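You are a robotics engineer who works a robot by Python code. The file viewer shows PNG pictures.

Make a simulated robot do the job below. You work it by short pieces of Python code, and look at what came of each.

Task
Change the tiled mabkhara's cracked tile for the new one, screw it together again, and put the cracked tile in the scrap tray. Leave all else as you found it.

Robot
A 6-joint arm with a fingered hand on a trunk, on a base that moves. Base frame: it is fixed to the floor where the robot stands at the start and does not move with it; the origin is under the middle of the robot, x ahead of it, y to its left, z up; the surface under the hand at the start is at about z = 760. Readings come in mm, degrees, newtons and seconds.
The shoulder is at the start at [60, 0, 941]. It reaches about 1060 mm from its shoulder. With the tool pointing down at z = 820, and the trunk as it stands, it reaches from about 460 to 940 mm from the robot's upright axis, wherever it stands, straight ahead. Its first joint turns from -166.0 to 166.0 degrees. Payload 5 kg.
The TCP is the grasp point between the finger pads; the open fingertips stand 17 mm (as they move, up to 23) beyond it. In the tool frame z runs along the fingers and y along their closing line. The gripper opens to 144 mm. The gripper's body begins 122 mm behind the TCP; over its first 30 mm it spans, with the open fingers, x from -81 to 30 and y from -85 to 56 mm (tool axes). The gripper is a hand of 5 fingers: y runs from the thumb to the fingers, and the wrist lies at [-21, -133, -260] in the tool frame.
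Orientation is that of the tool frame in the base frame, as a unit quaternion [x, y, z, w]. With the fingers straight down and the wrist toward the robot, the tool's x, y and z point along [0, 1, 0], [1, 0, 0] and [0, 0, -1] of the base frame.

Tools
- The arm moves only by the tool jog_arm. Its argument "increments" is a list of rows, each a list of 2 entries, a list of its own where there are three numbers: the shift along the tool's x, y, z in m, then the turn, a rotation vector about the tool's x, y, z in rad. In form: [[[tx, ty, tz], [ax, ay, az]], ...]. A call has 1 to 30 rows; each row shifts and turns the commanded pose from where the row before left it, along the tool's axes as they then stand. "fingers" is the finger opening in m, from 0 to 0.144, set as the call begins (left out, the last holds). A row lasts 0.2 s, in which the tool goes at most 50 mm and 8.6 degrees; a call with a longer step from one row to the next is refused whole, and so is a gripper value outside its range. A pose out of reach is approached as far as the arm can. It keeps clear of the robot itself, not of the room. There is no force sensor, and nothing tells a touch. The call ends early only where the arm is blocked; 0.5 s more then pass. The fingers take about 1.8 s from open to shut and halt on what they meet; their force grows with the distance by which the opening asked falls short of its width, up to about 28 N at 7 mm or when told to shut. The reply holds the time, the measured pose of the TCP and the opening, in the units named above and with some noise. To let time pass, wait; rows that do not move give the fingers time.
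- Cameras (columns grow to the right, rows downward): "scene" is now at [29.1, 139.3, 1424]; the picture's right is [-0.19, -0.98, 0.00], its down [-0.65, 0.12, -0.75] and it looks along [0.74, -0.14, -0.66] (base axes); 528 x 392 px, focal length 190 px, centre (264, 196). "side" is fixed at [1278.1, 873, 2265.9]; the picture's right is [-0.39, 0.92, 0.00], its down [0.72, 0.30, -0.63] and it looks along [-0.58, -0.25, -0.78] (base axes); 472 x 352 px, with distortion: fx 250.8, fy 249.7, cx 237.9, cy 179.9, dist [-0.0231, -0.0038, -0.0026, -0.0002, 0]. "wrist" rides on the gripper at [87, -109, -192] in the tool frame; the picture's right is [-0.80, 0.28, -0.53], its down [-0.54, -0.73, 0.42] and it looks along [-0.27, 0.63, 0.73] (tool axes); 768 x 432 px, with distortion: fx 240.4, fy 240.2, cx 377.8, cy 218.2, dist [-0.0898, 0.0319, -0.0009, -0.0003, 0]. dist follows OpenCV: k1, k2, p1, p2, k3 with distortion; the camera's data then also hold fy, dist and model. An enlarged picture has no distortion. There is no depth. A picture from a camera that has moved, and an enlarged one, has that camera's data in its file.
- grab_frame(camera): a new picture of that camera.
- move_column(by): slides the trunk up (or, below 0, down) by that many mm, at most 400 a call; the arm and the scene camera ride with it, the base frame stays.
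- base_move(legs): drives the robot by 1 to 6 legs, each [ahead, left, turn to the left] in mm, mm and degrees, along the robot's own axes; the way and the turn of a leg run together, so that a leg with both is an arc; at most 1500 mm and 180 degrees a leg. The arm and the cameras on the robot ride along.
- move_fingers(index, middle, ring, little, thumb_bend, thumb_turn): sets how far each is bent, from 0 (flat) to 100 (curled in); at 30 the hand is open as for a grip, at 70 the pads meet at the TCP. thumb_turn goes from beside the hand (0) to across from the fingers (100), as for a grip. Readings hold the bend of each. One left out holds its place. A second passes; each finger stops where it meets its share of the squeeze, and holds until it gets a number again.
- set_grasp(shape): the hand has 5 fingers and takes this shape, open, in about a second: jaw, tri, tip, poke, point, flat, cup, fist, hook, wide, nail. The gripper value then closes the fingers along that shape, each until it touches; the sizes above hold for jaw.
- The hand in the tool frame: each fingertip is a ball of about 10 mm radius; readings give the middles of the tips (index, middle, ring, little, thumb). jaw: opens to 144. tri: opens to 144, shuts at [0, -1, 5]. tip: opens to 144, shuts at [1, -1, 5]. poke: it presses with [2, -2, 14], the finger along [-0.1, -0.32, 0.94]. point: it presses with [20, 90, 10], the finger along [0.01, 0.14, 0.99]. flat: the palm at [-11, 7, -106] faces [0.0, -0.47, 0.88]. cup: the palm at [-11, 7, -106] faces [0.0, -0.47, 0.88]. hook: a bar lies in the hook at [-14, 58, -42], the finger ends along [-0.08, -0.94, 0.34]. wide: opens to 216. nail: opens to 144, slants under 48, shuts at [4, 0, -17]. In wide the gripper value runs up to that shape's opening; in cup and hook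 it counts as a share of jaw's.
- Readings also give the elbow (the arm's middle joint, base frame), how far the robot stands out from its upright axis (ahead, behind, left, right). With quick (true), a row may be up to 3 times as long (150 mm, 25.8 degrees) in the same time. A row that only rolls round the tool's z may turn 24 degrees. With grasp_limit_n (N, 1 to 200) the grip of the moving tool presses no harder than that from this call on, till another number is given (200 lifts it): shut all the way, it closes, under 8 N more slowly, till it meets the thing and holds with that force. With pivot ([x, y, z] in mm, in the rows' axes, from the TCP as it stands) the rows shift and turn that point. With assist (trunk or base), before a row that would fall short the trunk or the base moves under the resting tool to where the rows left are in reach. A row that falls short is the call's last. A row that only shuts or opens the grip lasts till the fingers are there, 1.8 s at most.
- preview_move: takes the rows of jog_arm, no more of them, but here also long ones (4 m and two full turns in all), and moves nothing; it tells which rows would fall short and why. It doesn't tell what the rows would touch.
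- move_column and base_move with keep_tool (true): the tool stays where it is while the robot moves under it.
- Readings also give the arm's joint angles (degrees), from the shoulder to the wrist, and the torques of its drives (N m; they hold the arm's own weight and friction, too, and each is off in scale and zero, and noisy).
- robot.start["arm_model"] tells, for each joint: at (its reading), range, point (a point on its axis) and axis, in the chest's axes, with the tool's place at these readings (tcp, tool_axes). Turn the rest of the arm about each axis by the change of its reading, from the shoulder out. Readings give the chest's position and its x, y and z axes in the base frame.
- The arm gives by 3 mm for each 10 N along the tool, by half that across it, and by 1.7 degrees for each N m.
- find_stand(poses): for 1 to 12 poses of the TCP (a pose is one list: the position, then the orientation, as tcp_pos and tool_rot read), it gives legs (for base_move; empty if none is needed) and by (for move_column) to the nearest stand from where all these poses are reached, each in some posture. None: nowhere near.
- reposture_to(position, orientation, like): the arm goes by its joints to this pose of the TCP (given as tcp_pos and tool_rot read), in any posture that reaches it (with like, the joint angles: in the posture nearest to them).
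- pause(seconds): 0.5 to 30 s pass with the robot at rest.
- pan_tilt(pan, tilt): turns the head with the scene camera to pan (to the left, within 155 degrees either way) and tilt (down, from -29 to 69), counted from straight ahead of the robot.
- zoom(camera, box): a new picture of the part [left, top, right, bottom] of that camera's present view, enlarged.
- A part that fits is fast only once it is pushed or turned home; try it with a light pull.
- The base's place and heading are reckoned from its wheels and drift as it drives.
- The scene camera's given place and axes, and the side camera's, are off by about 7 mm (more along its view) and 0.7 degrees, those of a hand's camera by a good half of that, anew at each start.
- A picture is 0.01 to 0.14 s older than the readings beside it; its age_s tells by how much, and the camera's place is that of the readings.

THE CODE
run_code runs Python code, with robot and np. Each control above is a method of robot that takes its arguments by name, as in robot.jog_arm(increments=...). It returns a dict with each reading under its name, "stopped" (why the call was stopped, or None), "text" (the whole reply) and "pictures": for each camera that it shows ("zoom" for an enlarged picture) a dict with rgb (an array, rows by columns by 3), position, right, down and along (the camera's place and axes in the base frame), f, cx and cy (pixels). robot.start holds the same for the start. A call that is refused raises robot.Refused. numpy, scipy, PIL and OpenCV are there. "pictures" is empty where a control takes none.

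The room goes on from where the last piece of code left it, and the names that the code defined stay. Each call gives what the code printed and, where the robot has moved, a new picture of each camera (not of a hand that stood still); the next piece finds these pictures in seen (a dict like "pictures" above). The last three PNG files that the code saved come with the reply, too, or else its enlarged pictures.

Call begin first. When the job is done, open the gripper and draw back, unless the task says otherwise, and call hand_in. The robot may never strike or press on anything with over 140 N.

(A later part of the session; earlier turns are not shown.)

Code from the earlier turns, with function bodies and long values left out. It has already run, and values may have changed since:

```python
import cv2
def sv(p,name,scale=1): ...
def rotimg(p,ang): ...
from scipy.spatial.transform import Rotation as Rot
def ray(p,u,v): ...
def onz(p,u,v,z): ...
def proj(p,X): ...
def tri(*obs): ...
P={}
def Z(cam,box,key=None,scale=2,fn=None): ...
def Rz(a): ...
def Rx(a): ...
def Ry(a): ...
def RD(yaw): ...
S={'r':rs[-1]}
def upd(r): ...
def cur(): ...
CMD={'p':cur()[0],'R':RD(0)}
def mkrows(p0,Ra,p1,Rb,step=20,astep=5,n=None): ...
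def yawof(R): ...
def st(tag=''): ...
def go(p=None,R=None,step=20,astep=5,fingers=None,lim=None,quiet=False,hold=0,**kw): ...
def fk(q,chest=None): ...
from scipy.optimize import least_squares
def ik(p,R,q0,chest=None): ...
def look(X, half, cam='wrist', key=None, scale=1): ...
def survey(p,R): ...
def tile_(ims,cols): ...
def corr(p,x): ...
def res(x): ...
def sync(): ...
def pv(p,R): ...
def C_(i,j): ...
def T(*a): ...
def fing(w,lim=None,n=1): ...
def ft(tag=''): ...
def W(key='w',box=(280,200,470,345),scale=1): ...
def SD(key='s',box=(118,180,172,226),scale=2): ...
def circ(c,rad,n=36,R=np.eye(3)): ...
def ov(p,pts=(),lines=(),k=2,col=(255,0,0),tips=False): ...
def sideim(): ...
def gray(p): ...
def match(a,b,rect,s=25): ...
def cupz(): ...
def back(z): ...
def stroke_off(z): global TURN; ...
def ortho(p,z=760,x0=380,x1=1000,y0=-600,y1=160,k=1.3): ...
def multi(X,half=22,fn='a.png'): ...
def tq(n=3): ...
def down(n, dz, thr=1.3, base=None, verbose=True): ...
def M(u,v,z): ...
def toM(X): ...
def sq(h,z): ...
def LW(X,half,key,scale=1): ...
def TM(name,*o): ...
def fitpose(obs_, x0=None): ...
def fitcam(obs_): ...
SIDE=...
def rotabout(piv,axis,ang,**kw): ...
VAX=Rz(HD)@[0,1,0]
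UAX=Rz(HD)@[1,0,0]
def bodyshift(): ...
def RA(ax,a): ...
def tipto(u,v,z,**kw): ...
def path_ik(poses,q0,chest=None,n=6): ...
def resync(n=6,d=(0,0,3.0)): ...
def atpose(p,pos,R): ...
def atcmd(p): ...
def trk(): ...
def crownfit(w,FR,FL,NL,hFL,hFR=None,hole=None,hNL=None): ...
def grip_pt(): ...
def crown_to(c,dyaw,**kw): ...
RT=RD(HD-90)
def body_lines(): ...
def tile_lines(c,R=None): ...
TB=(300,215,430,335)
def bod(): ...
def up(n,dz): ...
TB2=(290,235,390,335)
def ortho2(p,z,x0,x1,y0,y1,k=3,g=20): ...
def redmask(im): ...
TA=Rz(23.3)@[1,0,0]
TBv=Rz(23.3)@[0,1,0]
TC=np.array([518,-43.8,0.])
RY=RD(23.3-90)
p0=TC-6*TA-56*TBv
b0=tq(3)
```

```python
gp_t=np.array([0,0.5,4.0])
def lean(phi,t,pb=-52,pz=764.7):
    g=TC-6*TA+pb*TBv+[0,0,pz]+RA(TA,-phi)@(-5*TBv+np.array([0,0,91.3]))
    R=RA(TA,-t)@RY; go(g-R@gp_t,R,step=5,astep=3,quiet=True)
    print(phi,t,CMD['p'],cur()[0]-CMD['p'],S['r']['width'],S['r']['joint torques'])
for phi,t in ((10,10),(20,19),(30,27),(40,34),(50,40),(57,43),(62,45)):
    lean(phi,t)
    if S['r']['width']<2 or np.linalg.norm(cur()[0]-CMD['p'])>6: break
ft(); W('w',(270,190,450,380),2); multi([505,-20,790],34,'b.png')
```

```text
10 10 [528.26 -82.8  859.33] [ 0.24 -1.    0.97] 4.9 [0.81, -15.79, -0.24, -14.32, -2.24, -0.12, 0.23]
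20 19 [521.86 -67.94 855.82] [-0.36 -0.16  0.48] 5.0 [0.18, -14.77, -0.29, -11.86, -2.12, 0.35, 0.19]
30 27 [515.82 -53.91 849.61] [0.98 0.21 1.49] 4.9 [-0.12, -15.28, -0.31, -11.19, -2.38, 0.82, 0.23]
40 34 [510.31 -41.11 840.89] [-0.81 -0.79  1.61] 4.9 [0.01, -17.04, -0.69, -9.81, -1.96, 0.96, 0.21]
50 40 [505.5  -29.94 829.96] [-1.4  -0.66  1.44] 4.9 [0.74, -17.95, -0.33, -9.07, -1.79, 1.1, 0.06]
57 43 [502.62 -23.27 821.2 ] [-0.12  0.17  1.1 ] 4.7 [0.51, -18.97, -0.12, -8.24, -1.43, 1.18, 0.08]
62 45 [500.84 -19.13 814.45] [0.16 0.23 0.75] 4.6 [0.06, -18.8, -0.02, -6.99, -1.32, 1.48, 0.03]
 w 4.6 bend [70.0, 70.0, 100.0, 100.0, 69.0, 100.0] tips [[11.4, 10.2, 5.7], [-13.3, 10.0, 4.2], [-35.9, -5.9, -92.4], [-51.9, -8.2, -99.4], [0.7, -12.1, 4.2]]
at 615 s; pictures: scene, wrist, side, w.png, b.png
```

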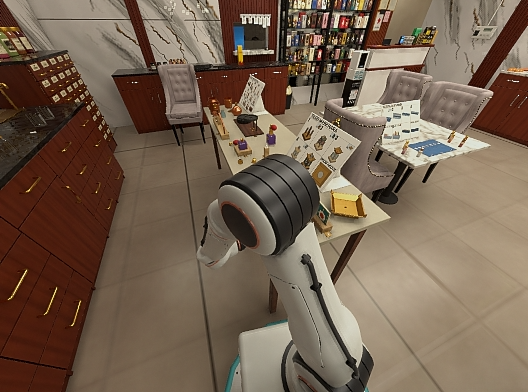

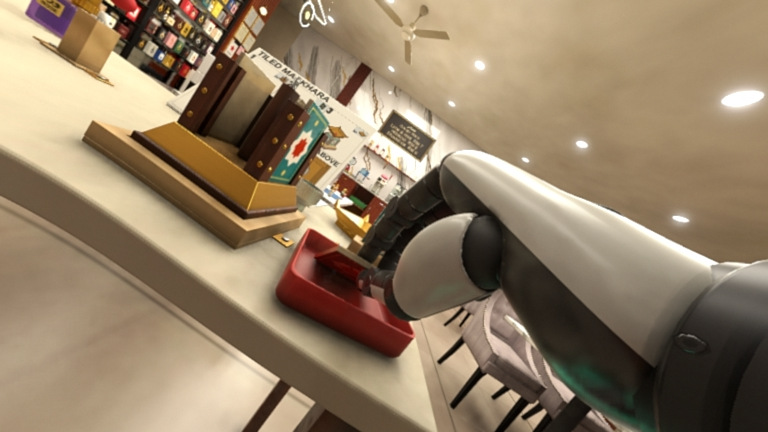

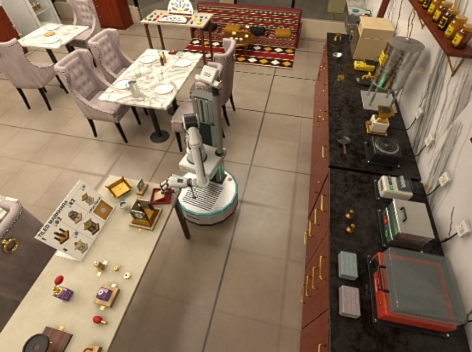

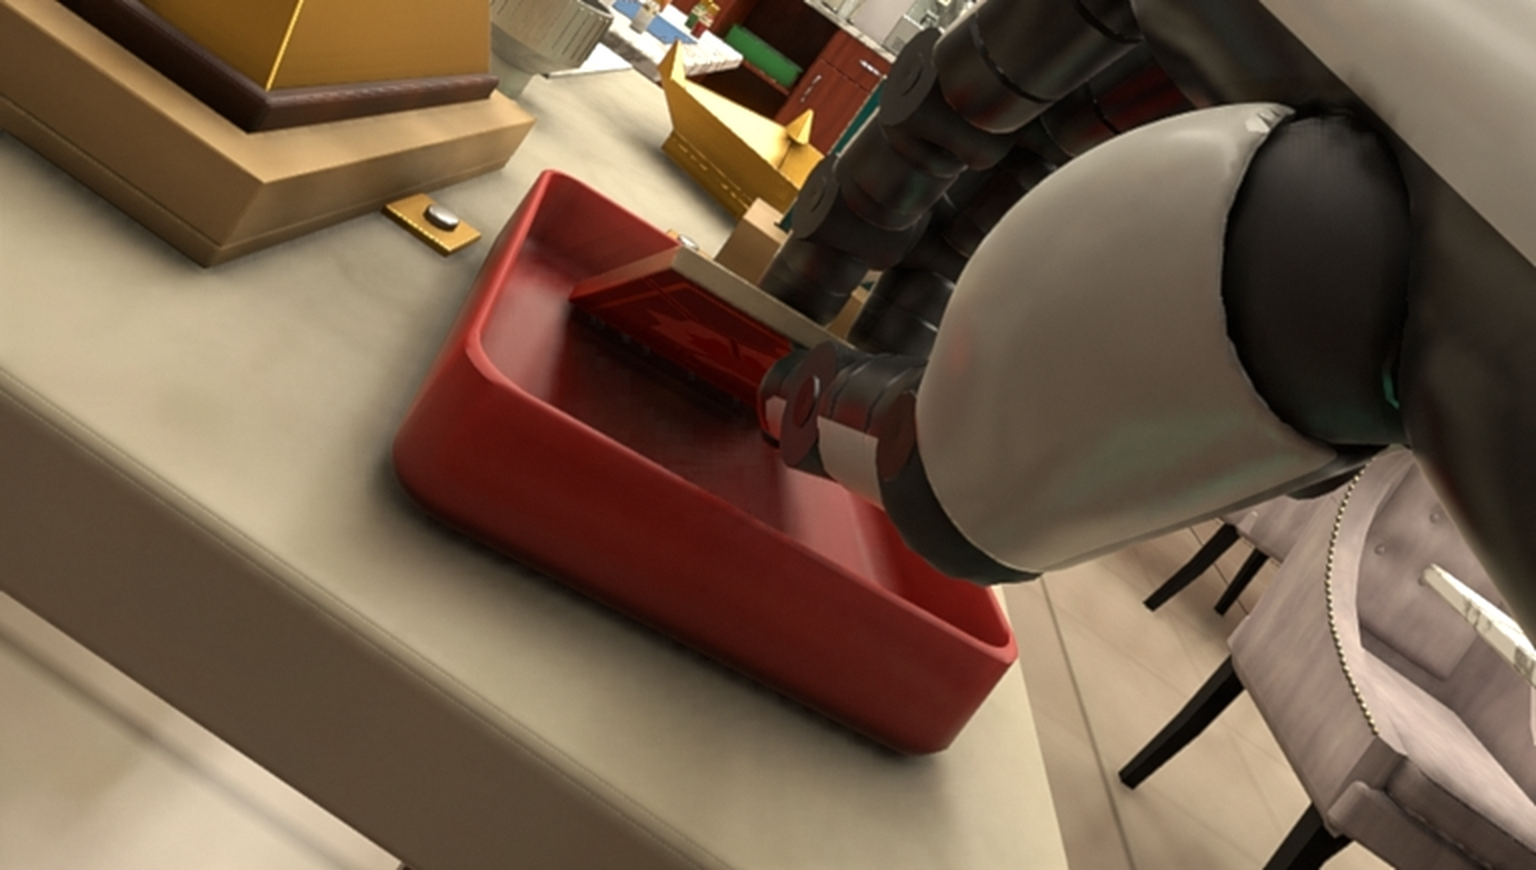

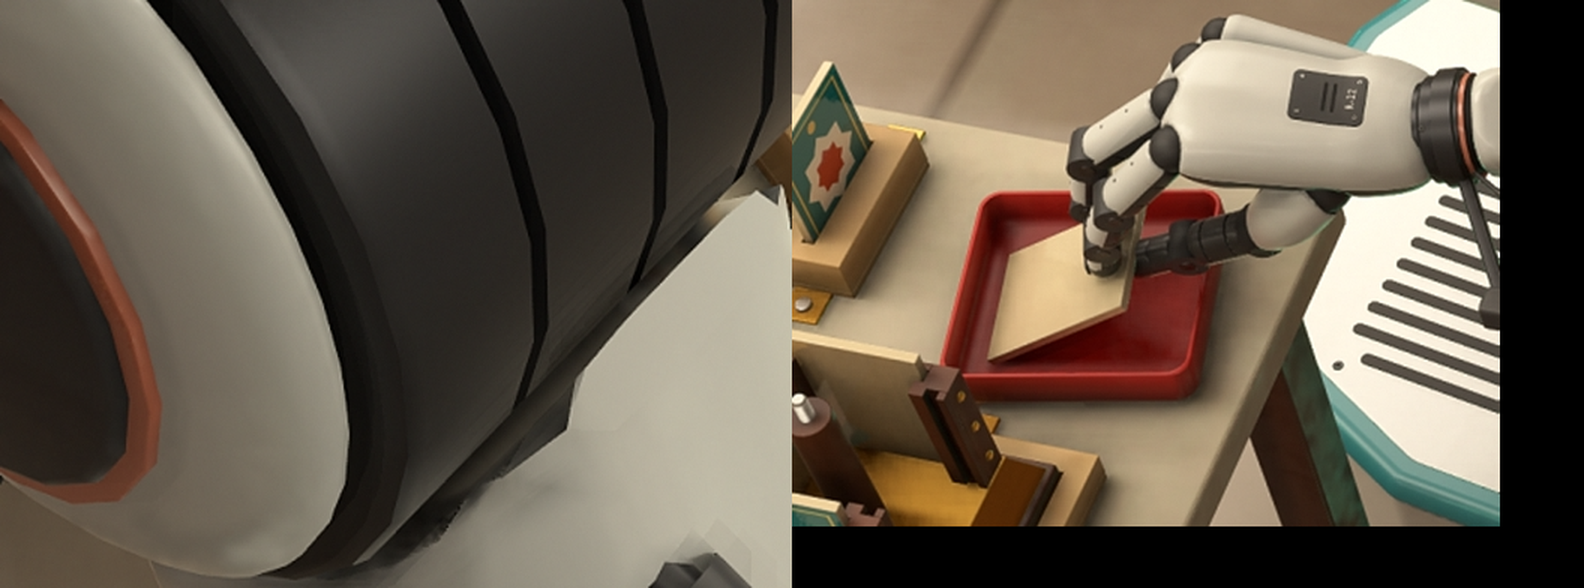

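```python
upd(robot.move_fingers(index=48,middle=48)); ft()
th=np.array(S['r']['fingertips'][4]); T0=CMD['p']+CMD['R']@th; print('thumb',T0,(T0-TC)@TBv)
b1=tq(2)
R2=RA(TA,-33)@RY
go(T0+3*TBv+[0,0,-8]-R2@th,R2,step=2,astep=2); print(tq(2)-b1)
ims=[W(None,(270,190,450,380)),look([510,-30,785],24,'side')]
for i in range(2):
    go(CMD['p']+6*TBv+[0,0,0.5],step=3); ims+=[W(None,(270,190,450,380)),look([510,-30,785],24,'side')]
sv(tile_(ims,2),'a.png')
```

```text
w 34.7 bend [57.0, 54.0, 100.0, 100.0, 68.0, 100.0] tips [[12.4, 35.2, 4.8], [-9.8, 39.9, 4.4], [-35.9, -5.9, -92.4], [-50.9, -7.9, -100.1], [0.0, -12.9, 4.1]]
thumb [498.38 -13.41 802.43] 35.67027760387167
 t 618.2 p [500.1 -18.3 803.5] yaw -66.5 dP [-0.49  0.24 -1.4 ] dR [-0.25  0.22 -0.04] w 47.9 tq [0.11, -17.68, -0.38, -9.35, -2.11, 1.64, 0.11] stop None
[-0.24  2.24 -0.03 -1.64 -0.27 -0.05 -0.06]
 t 619.7 p [496.7 -12.8 804.2] yaw -66.6 dP [-1.52  0.23 -1.2 ] dR [-0.23  0.12 -0.01] w 47.9 tq [0.19, -18.91, -0.51, -9.32, -2.06, 1.48, 0.23] stop None
 t 620.8 p [495.8  -8.3 804.6] yaw -66.5 dP [-0.04 -0.78 -1.3 ] dR [-0.25  0.22 -0.04] w 47.3 tq [0.66, -18.91, -0.41, -9.19, -2.07, 1.42, 0.17] stop None
at 621 s; pictures: scene, wrist, side, a.png
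```

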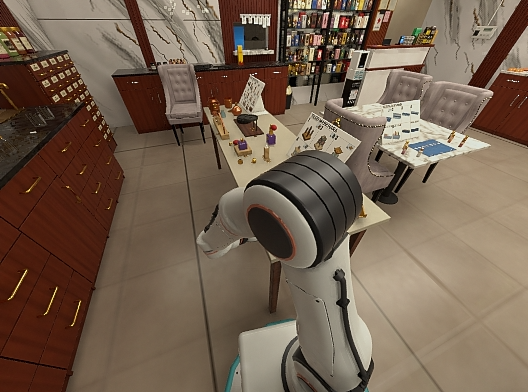

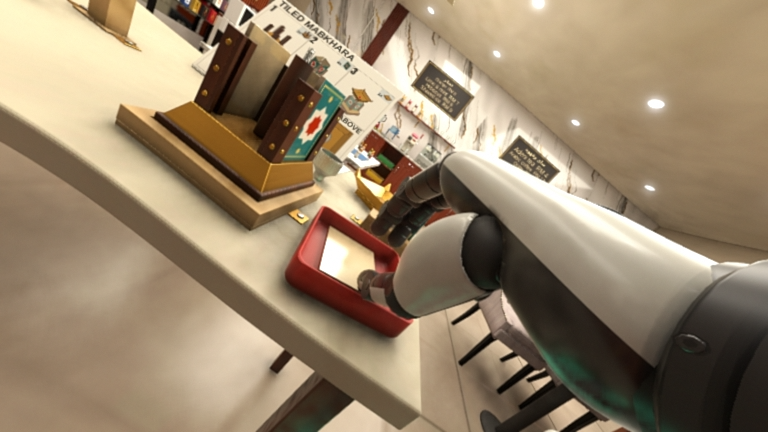

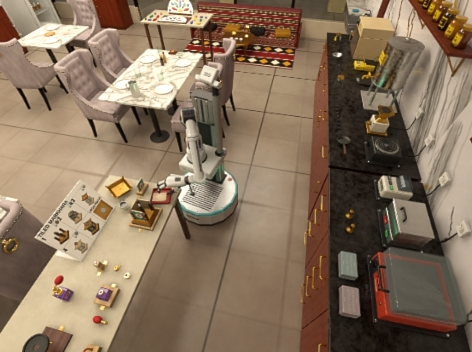

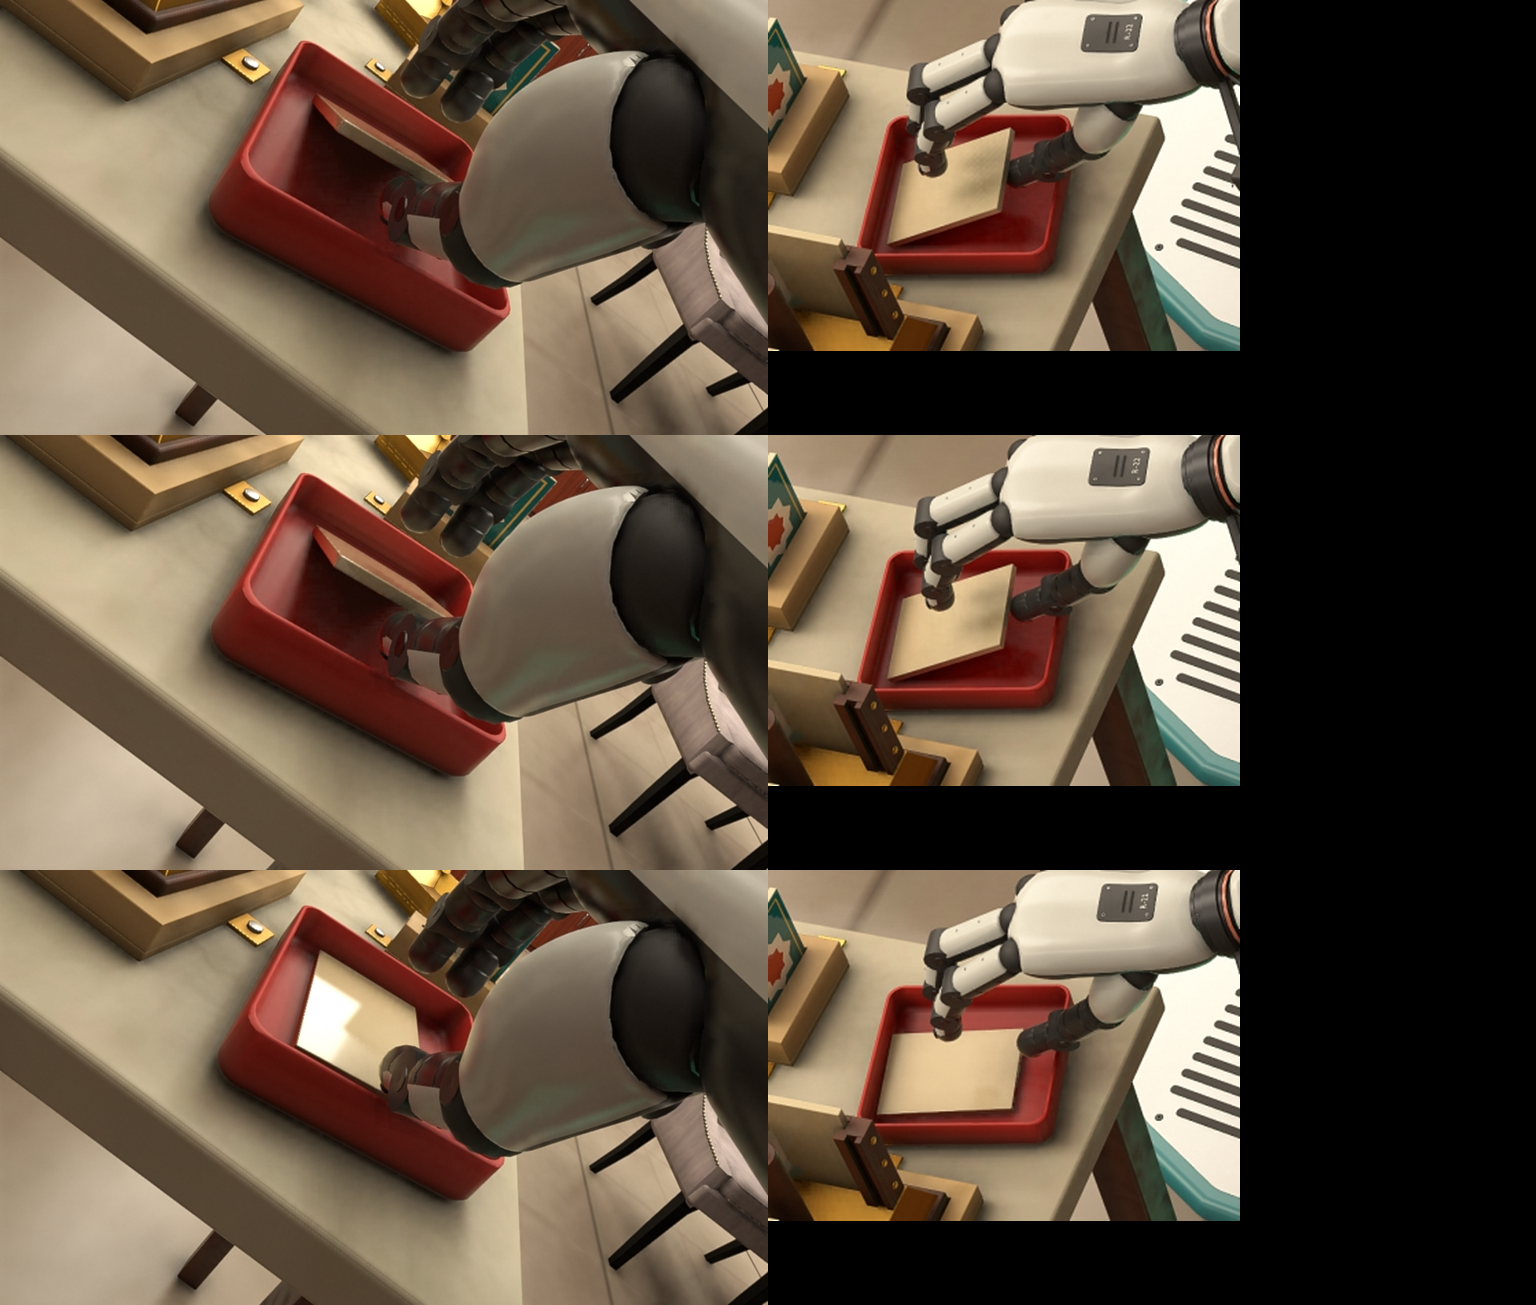

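```python
go(CMD['p']+[0,0,60],step=10,quiet=True)
go([500,-40,950],RT,step=15,astep=4,quiet=True)
upd(robot.set_grasp(shape='tri')); fing(18,lim=200)
NT=np.array([518.6,-210.8,864.5])
go(NT-70*UAX-60*VAX+[0,0,75],RT,quiet=True); resync(4)
go(NT-70*UAX-60*VAX+[0,0,75],RT); upd(robot.pause(seconds=0.5)); P['n1']=LW(NT-[0,0,20],80,'n1',2); P['n1c']=atcmd(P['n1'])
go(NT-6*UAX+[0,0,35],RT); upd(robot.pause(seconds=0.5)); P['n2']=W('n2',TB,2); P['n2c']=atcmd(P['n2'])
sv(ov(P['n2c'],lines=tile_lines(NT),k=1,tips=True),'n2.png')
```

```text
resync [-0.46 -1.28  0.03] [0.75 0.45 0.7 ] [ 0.1   0.18 -0.  ]
 t 634.2 p [ 459.9 -281.3  939.3] yaw -79.9 dP [-0.31  0.85 -0.2 ] dR [ 0.1   0.12 -0.  ] w 21.0 tq [-0.48, -15.25, -0.15, -16.66, -1.94, -1.1, 0.09] stop None
 t 636.2 p [ 512.4 -211.2  898.4] yaw -80.0 dP [-0.29  0.65 -1.1 ] dR [-0.13  0.22 -0.12] w 21.0 tq [0.23, -18.52, -0.73, -15.46, -2.11, -0.75, 0.12] stop None
at 637 s; pictures: scene, wrist, side, n1.png, n2.png
```

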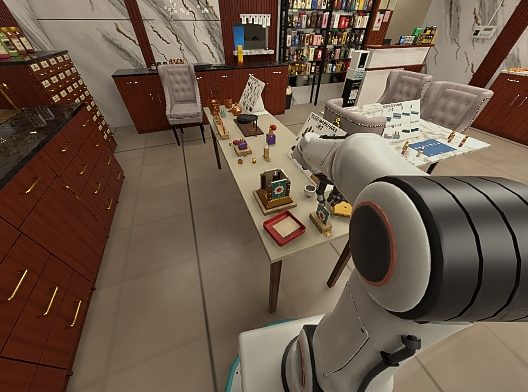

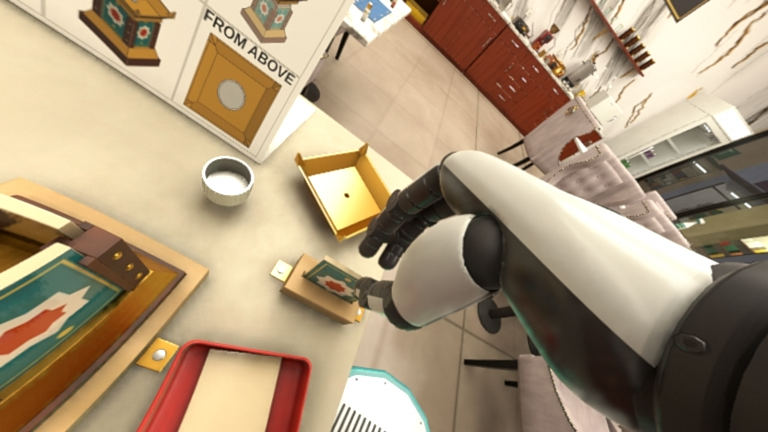

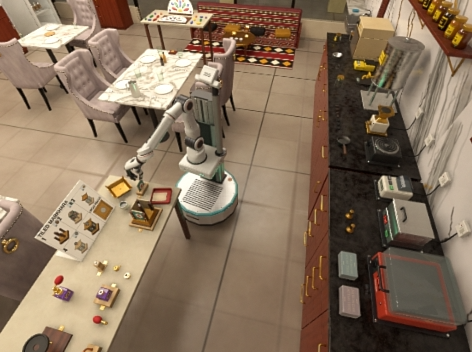

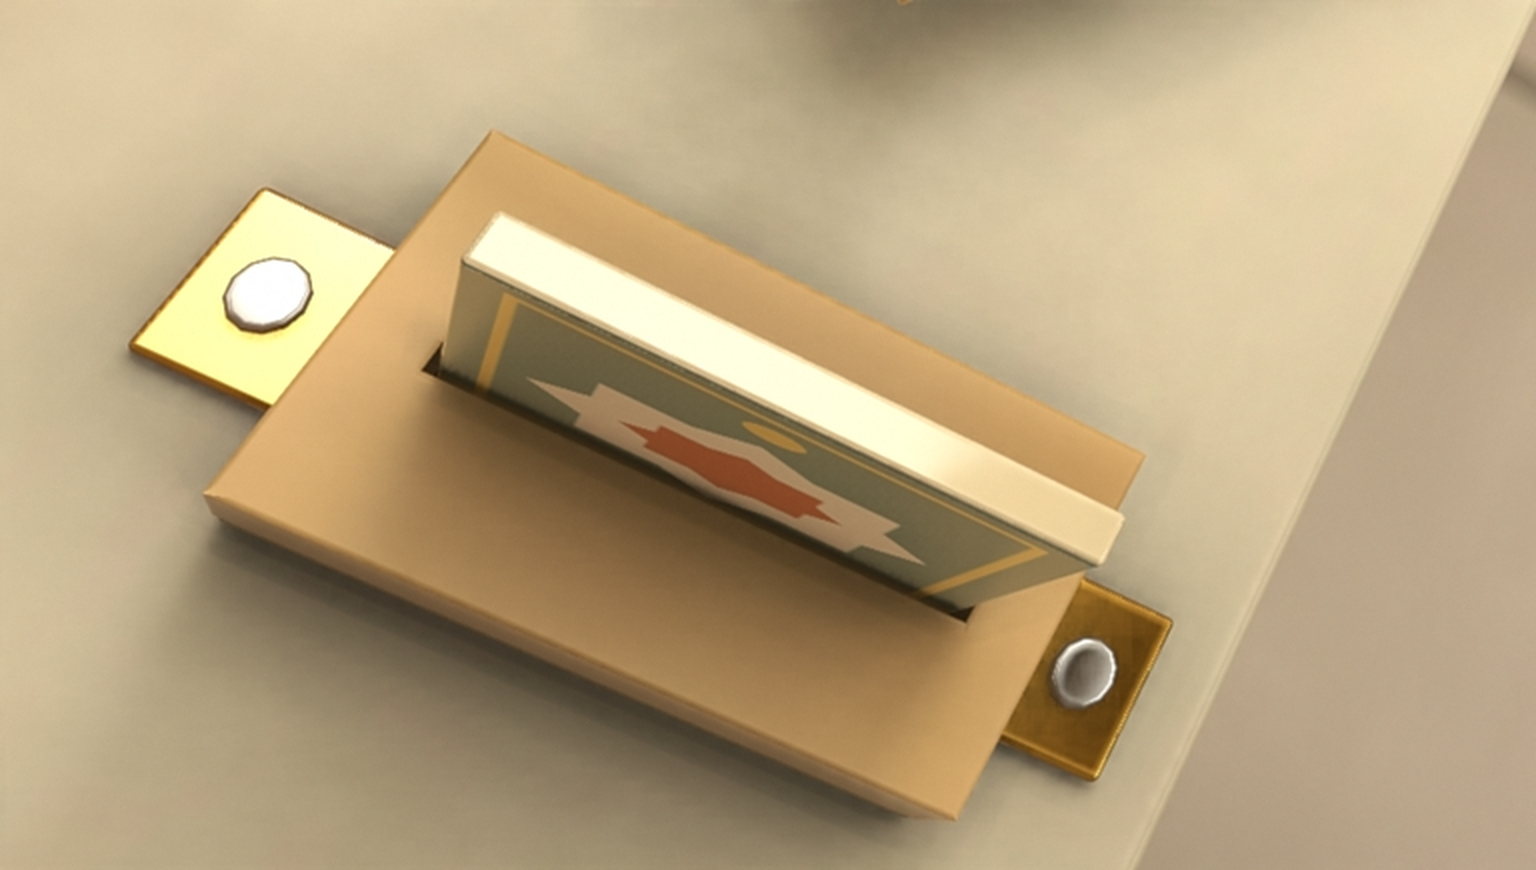

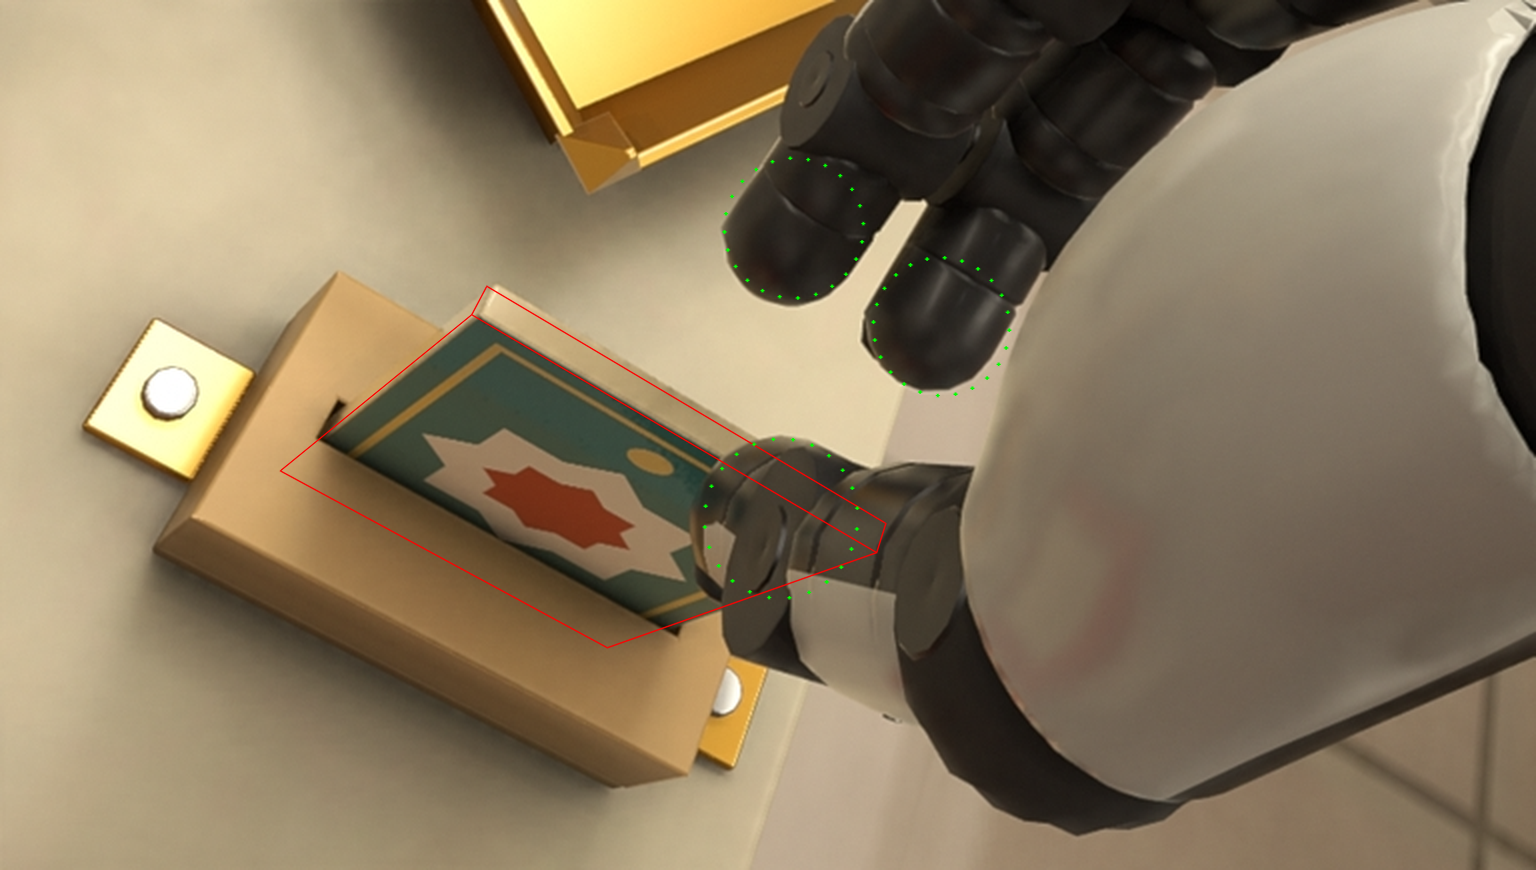

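```python
n1,n2=P['n1c'],P['n2c']
a=tri((n1,461,263),(n2,477,318));b=tri((n1,499,211),(n2,497,285));print(a,b)
zt=(a[0][2]+b[0][2])/2
c4=np.array([onz(n1,*uv,zt) for uv in[(461,263),(499,211),(1101,566),(1123,514)]]);print(c4)
NT=c4.mean(0);d=c4[0]+c4[1]-c4[2]-c4[3];print(NT,np.degrees(np.arctan2(d[1],d[0])),np.linalg.norm(d)/2)
RN=RA(UAX,-2)@RT
gz=NT-6*UAX+0.7*VAX+[0,0,-6.0]
go(gz+[0,0,20],RN,step=6,quiet=True); b1=tq(2); go(gz,RN,step=3); print(tq(2)-b1)
fing(10); fing(0,lim=200); upd(robot.pause(seconds=0.5)); ft(); print(tq(2)-b1)
P['n3']=atcmd(W(None,TB,2)); sv(ov(P['n3'],lines=tile_lines(NT),k=1,tips=True),'a.png')
NGRIP=(CMD['p'].copy(),CMD['R'].copy())
for i in range(4):
    go(CMD['p']+[0,0,10],step=3,quiet=True); d=tq(2)-b1; print(d[[0,1,3,4,5]],S['r']['width'])
    if d[1]<-4: break
P['n4']=atcmd(W(None,TB,2)); sv(ov(P['n4'],lines=tile_lines(NT+CMD['p']-NGRIP[0]),k=1,tips=True),'b.png'); multi(NT+[0,0,-20],26,'c.png')
```

```text
(array([ 553.5, -200.8,  866.8]), [0.2, 0.2]) (array([ 554.4, -206.2,  868. ]), [0.0, 0.0])
[[ 553.24 -200.6   867.4 ]
 [ 554.43 -206.28  867.4 ]
 [ 481.22 -213.88  867.4 ]
 [ 482.69 -219.32  867.4 ]]
[ 517.89 -210.02  867.4 ] 10.377346627142687 73.07324508016734
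 t 640.1 p [ 512.6 -209.6  860.4] yaw -79.9 dP [ 0.74  0.79 -1.  ] dR [-0.2   0.16 -0.01] w 21.0 tq [0.25, -18.8, -0.26, -15.15, -2.07, -0.57, 0.1] stop None
[ 0.15 -0.84  0.23  0.2   0.1  -0.02 -0.  ]
 w 0.0 bend [70.0, 70.0, 100.0, 100.0, 69.0, 100.0] tips [[13.3, 9.9, 5.6], [-11.9, 10.0, 5.5], [-36.6, -9.4, -91.9], [-52.0, -8.6, -98.9], [0.1, -12.0, 4.4]]
[ 0.31 -1.02  0.25 -0.18  0.02  0.05  0.03]
[ 0.12 -0.29 -0.43  0.09  0.02] 0.0
[-0.03 -0.74 -0.71  0.03 -0.06] 0.0
[ 0.2  -0.12 -0.88 -0.11 -0.11] 0.0
[ 0.31 -0.43 -0.7  -0.16 -0.15] 0.0
at 651 s; pictures: scene, wrist, side, a.png, b.png, c.png
```

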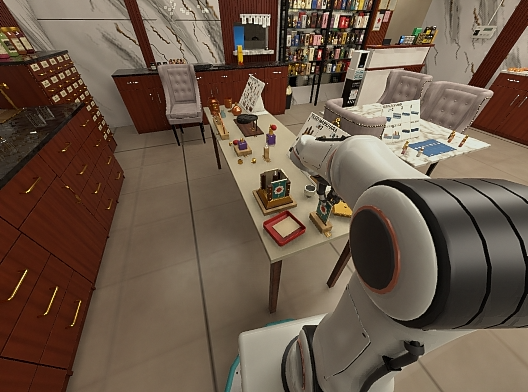

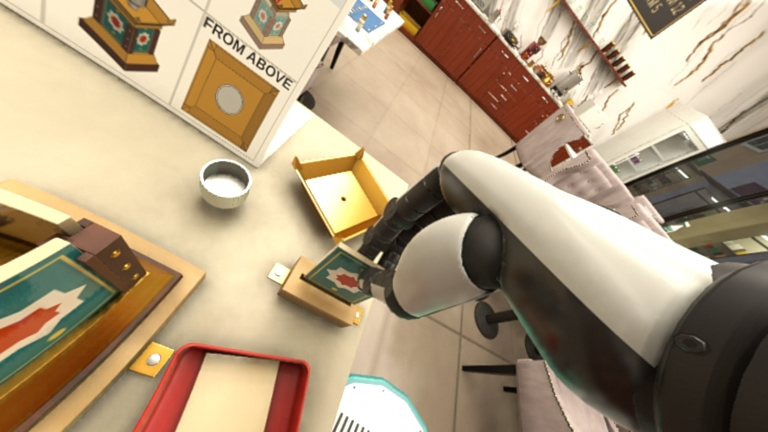

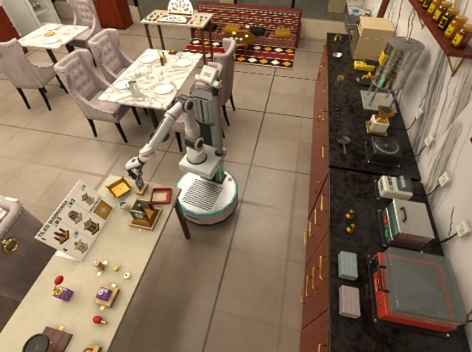

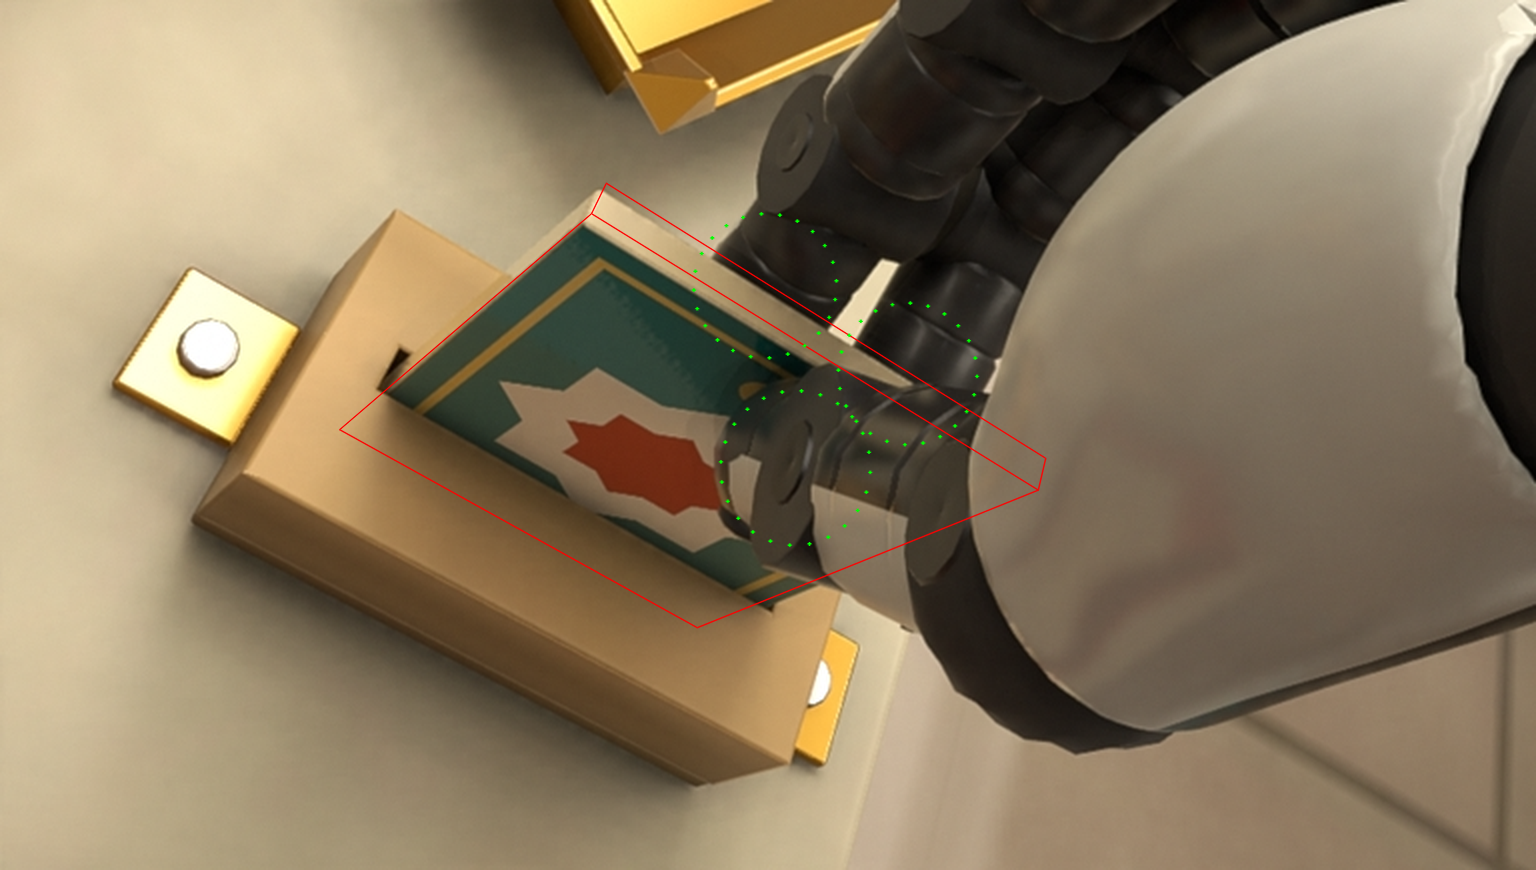

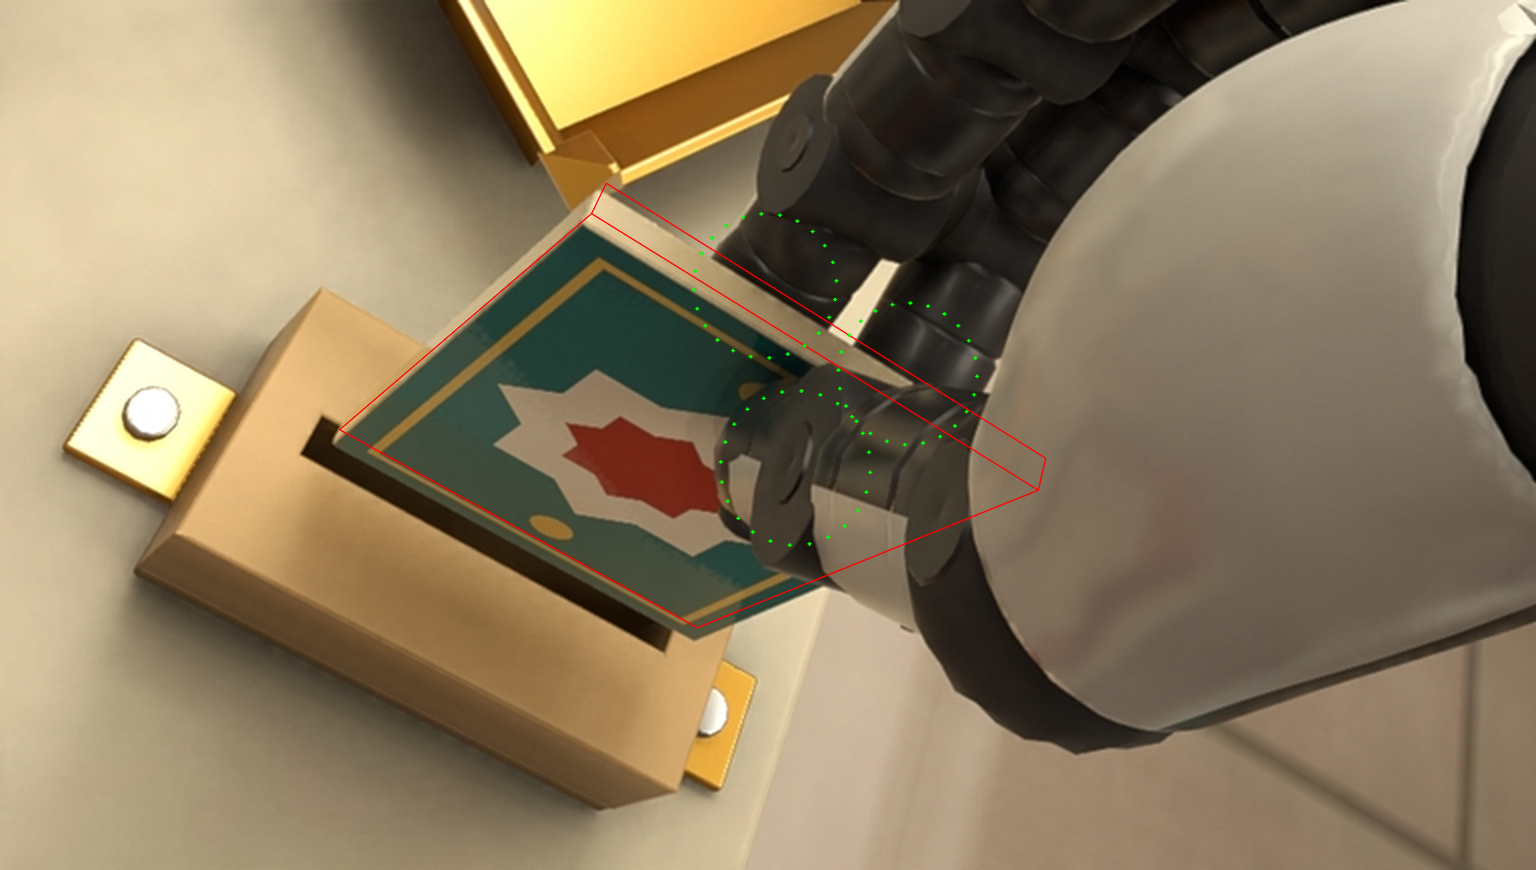

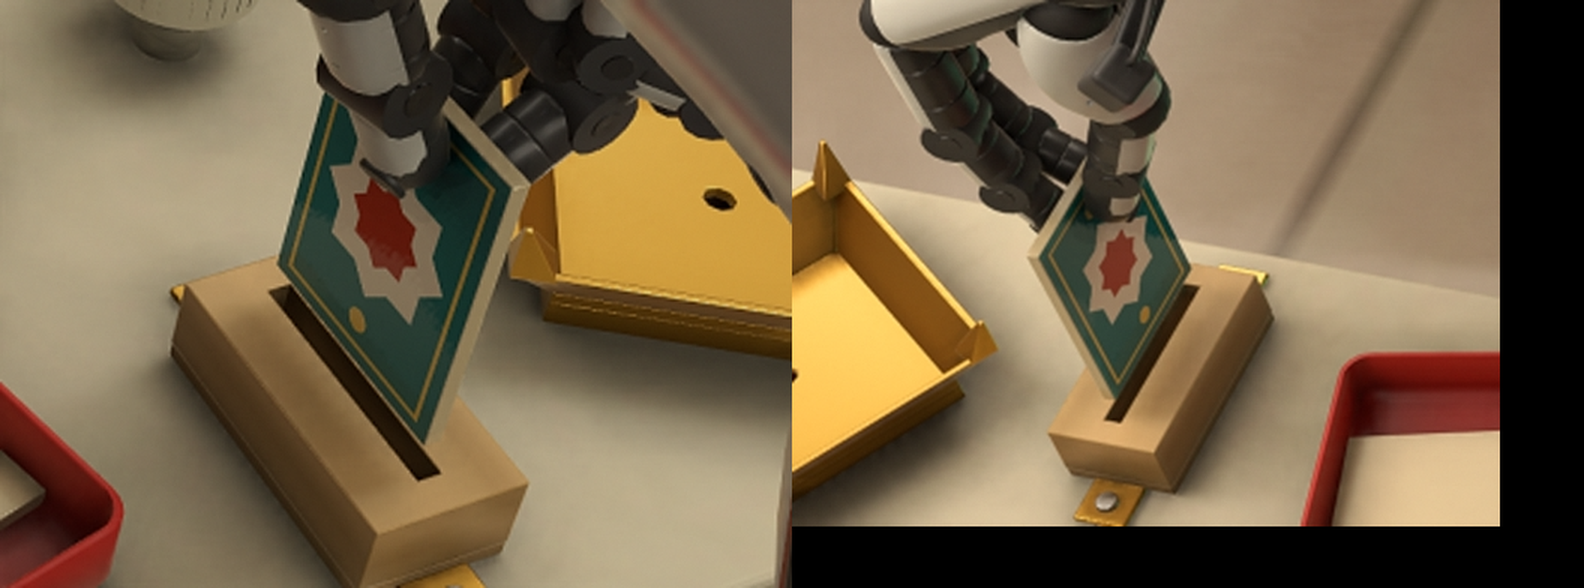

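```python
go(np.r_[CMD['p'][:2],1060],step=12,quiet=True)
go(M(-6,44.2,1060),step=12); resync(4)
go(M(-6,44.2,1025),RN,step=6,quiet=True); go(M(-6,44.2,1004),RN,step=3); upd(robot.pause(seconds=0.5)); b1=tq(3); ft()
def mouth(key):
    P[key]=atcmd(W(None,TB2,2)); P[key+'s']=Z('side',(132,192,162,214),None,2); sv(P[key],'a.png'); sv(P[key+'s'],'s.png')
mouth('m1')
```

```text
t 659.9 p [ 695.2   -2.4 1060.1] yaw -79.9 dP [ 0.86 -0.76  0.1 ] dR [-0.18 -0.07 -0.  ] w 0.3 tq [0.5, -30.78, -0.56, -15.83, -2.78, -1.42, 0.12] stop None
resync [0.81 0.14 0.6 ] [0.94 0.3  0.37] [-0.16  0.08 -0.  ]
 t 665.5 p [ 694.1   -1.4 1003.8] yaw -79.9 dP [-0.24  0.24 -0.2 ] dR [-0.2   0.16 -0.01] w 0.0 tq [0.7, -31.08, -0.38, -15.41, -2.76, -1.23, 0.26] stop None
 w 0.0 bend [70.0, 70.0, 100.0, 100.0, 69.0, 100.0] tips [[12.7, 9.2, 5.9], [-13.3, 9.5, 5.2], [-35.7, -7.1, -92.9], [-53.2, -8.3, -100.0], [1.0, -11.7, 3.2]]
at 667 s; pictures: scene, wrist, side, a.png, s.png
```

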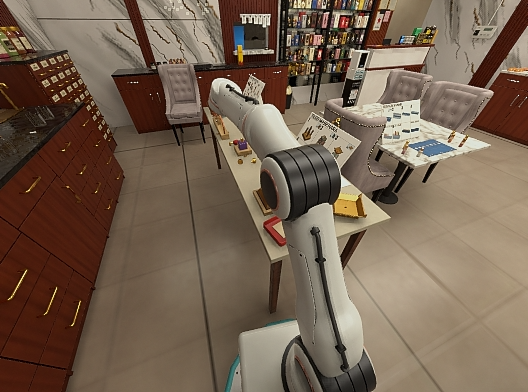

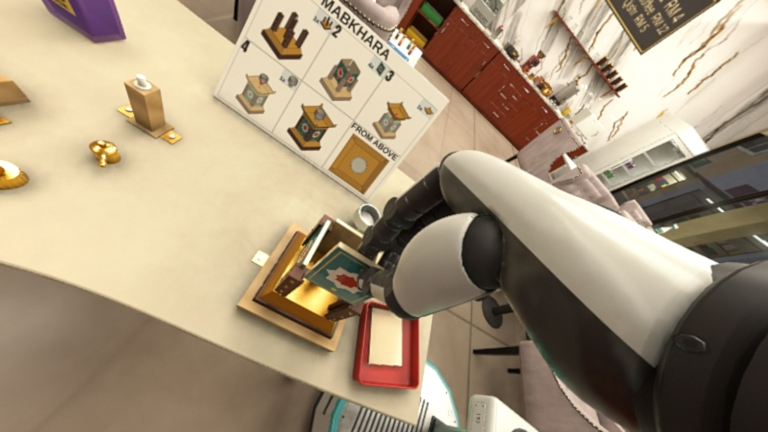

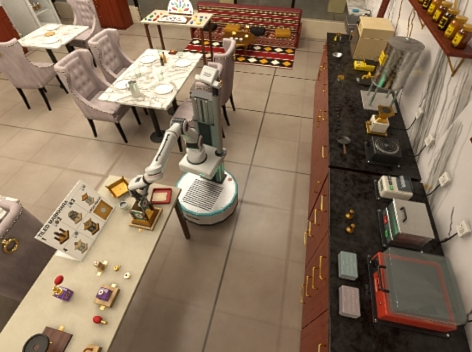

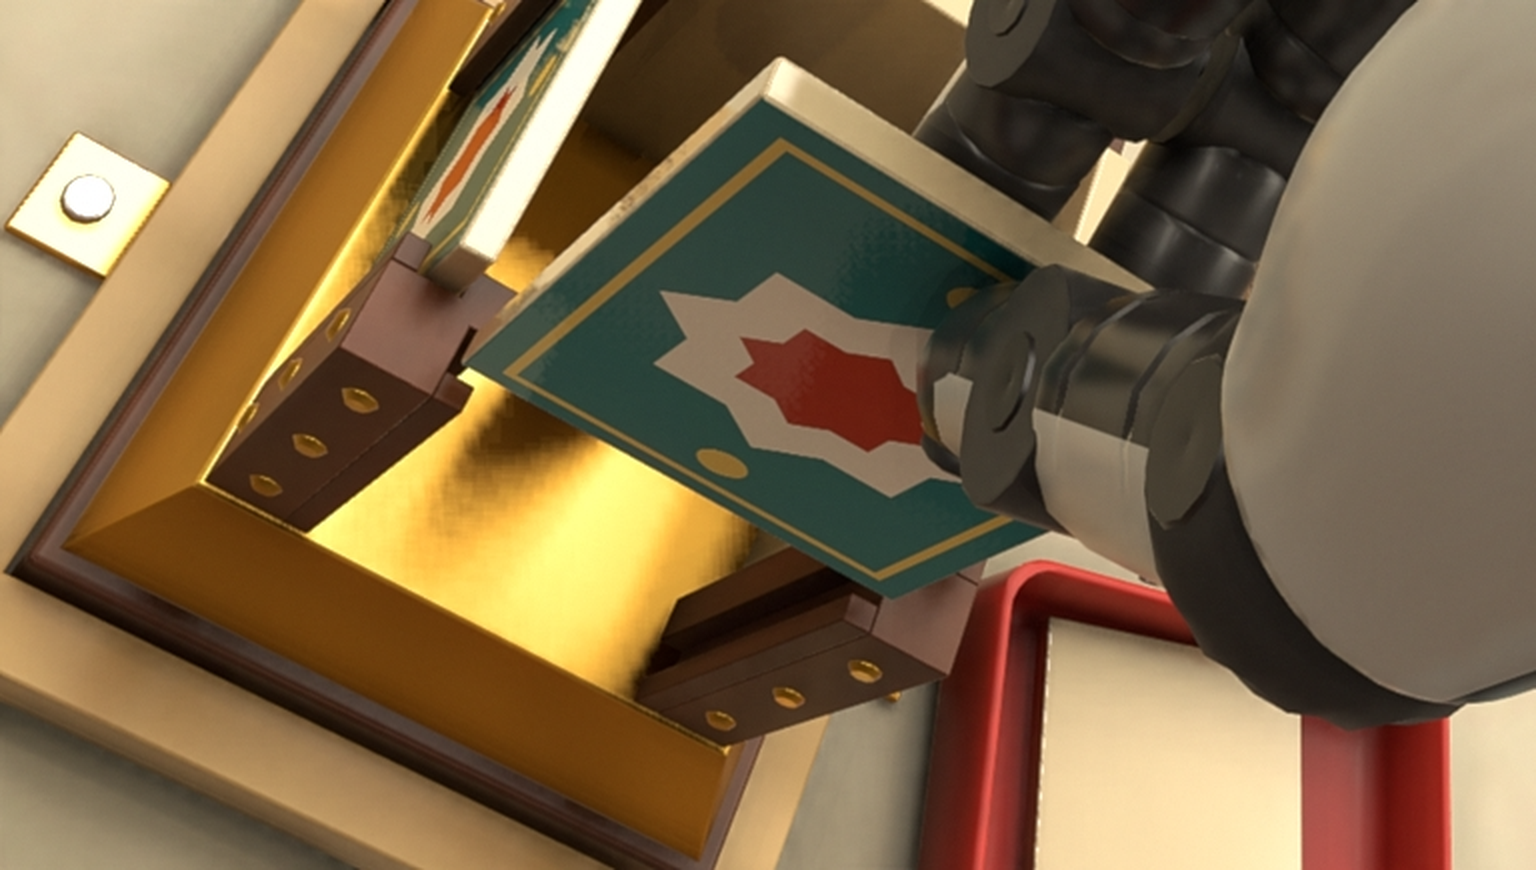

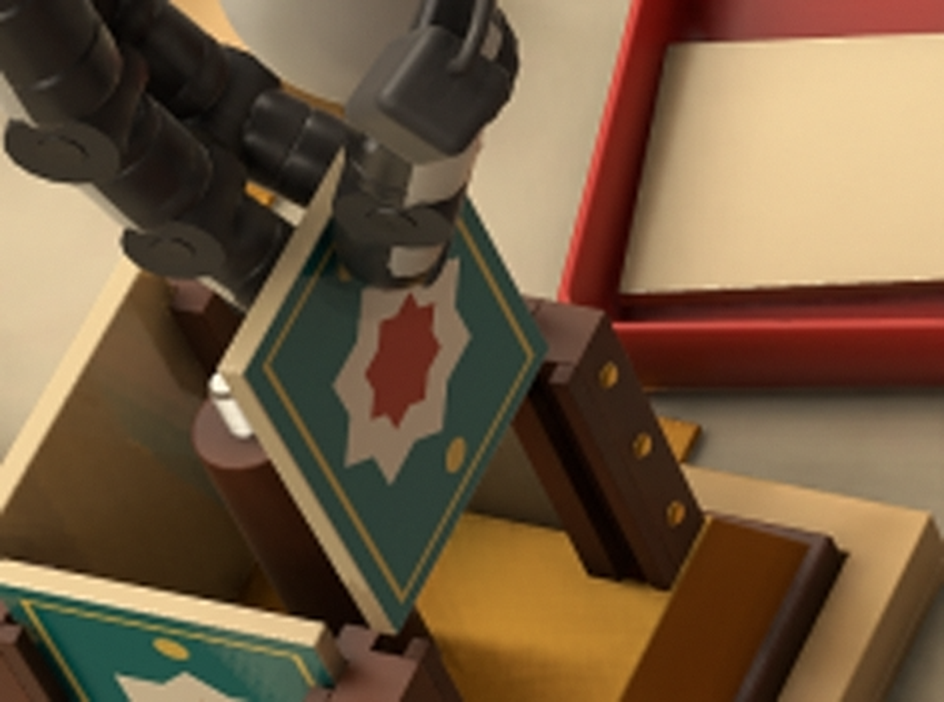

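```python
def shiftcam(p,feat,dof=3):
    def mk(x):
        q=dict(p);q['position']=np.array(p['position'])+x[:3]
        if len(x)>3:
            Rr=Rot.from_rotvec(np.radians(x[3:])).as_matrix(); c=M(0,44,904)
            q['position']=c+Rr@(q['position']-c)
            for k in('right','down','along'): q[k]=Rr@p[k]
        return q
    f=lambda x:np.r_[np.concatenate([proj(mk(x),M(*m))[0]-uv for m,uv in feat]),x[:3]/2,x[3:]*3]
    s=least_squares(f,np.zeros(dof));print('cam',s.x,s.fun[:-dof].round(1));return mk(s.x)
wm=shiftcam(P['m1'],[((52.3,52.3,904),(342,346)),((33,52.3,904),(461,409)),((33,47.6,904),(473,388)),((37.5,47.6,904),(448,371)),((37.5,41.4,904),(470,326)),((-52.3,52.3,904),(947,674)),((-33,52.3,904),(845,618)),((-33,47.6,904),(853,592)),((-37.5,47.6,904),(880,604)),((-37.5,52.3,904),(871,631))],6)
sm=shiftcam(corr(P['m1s'],SIDE),[((37.5,47.6,904),(405,655)),((37.5,41.4,904),(375,648)),((33,47.6,904),(415,637)),((-52.3,52.3,904),(604,311)),((-33,52.3,904),(568,388)),((-33,47.6,904),(549,384)),((-37.5,47.6,904),(558,365))],6)
TM('far bottom',(wm,467,364),(sm,398,635));TM('near bottom',(wm,890,599),(sm,547,348));TM('far top',(wm,762,96),(sm,243,378))
for z in (907,909,911): print(z,toM(onz(wm,467,364,z)),toM(onz(wm,890,599,z)),toM(onz(wm,762,96,z+100)))
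for k,uv in dict(rootO=(448,371),rootI=(470,326),lip=(473,388),nrootO=(880,604),nlip=(853,592)).items(): print(k,toM(onz(wm,*uv,904)))
```

```text
cam [ 0.44 -0.41  1.13 -0.07  0.01 -0.11] [-2.3  0.6 -0.3  2.9  3.3 -5.   0.8 -3.  -0.6  4.8  1.1  1.2 -0.9  1.   2.  -2.4 -0.7 -1.2 -2.3  1.2]
cam [-0.37 -1.09  1.04  0.02  0.08 -0.01] [-0.7 -0.2  2.2  1.3 -1.3 -0.1  1.9  2.8  0.1 -2.  -1.1 -2.  -1.2  0.1]
far bottom [ 36.61  48.13 910.7 ] [0.3, 0.3]
near bottom [-32.41  52.4  919.9 ] [0.1, 0.1]
far top [  37.03   44.8  1007.9 ] [0.6, 0.6]
907 [ 35.93  47.   907.  ] [-37.73  47.45 907.  ] [  36.88   44.89 1007.  ]
909 [ 36.23  47.78 909.  ] [-36.91  48.22 909.  ] [  37.33   46.1  1009.  ]
911 [ 36.53  48.55 911.  ] [-36.1  49.  911. ] [  37.78   47.32 1011.  ]
rootO [ 37.39  48.04 904.  ]
rootI [ 37.75  40.74 904.  ]
lip [ 33.07  48.47 904.  ]
nrootO [-37.67  47.7  904.  ]
nlip [-32.83  48.07 904.  ]
at 667 s; pictures: none, as the robot has not moved
```

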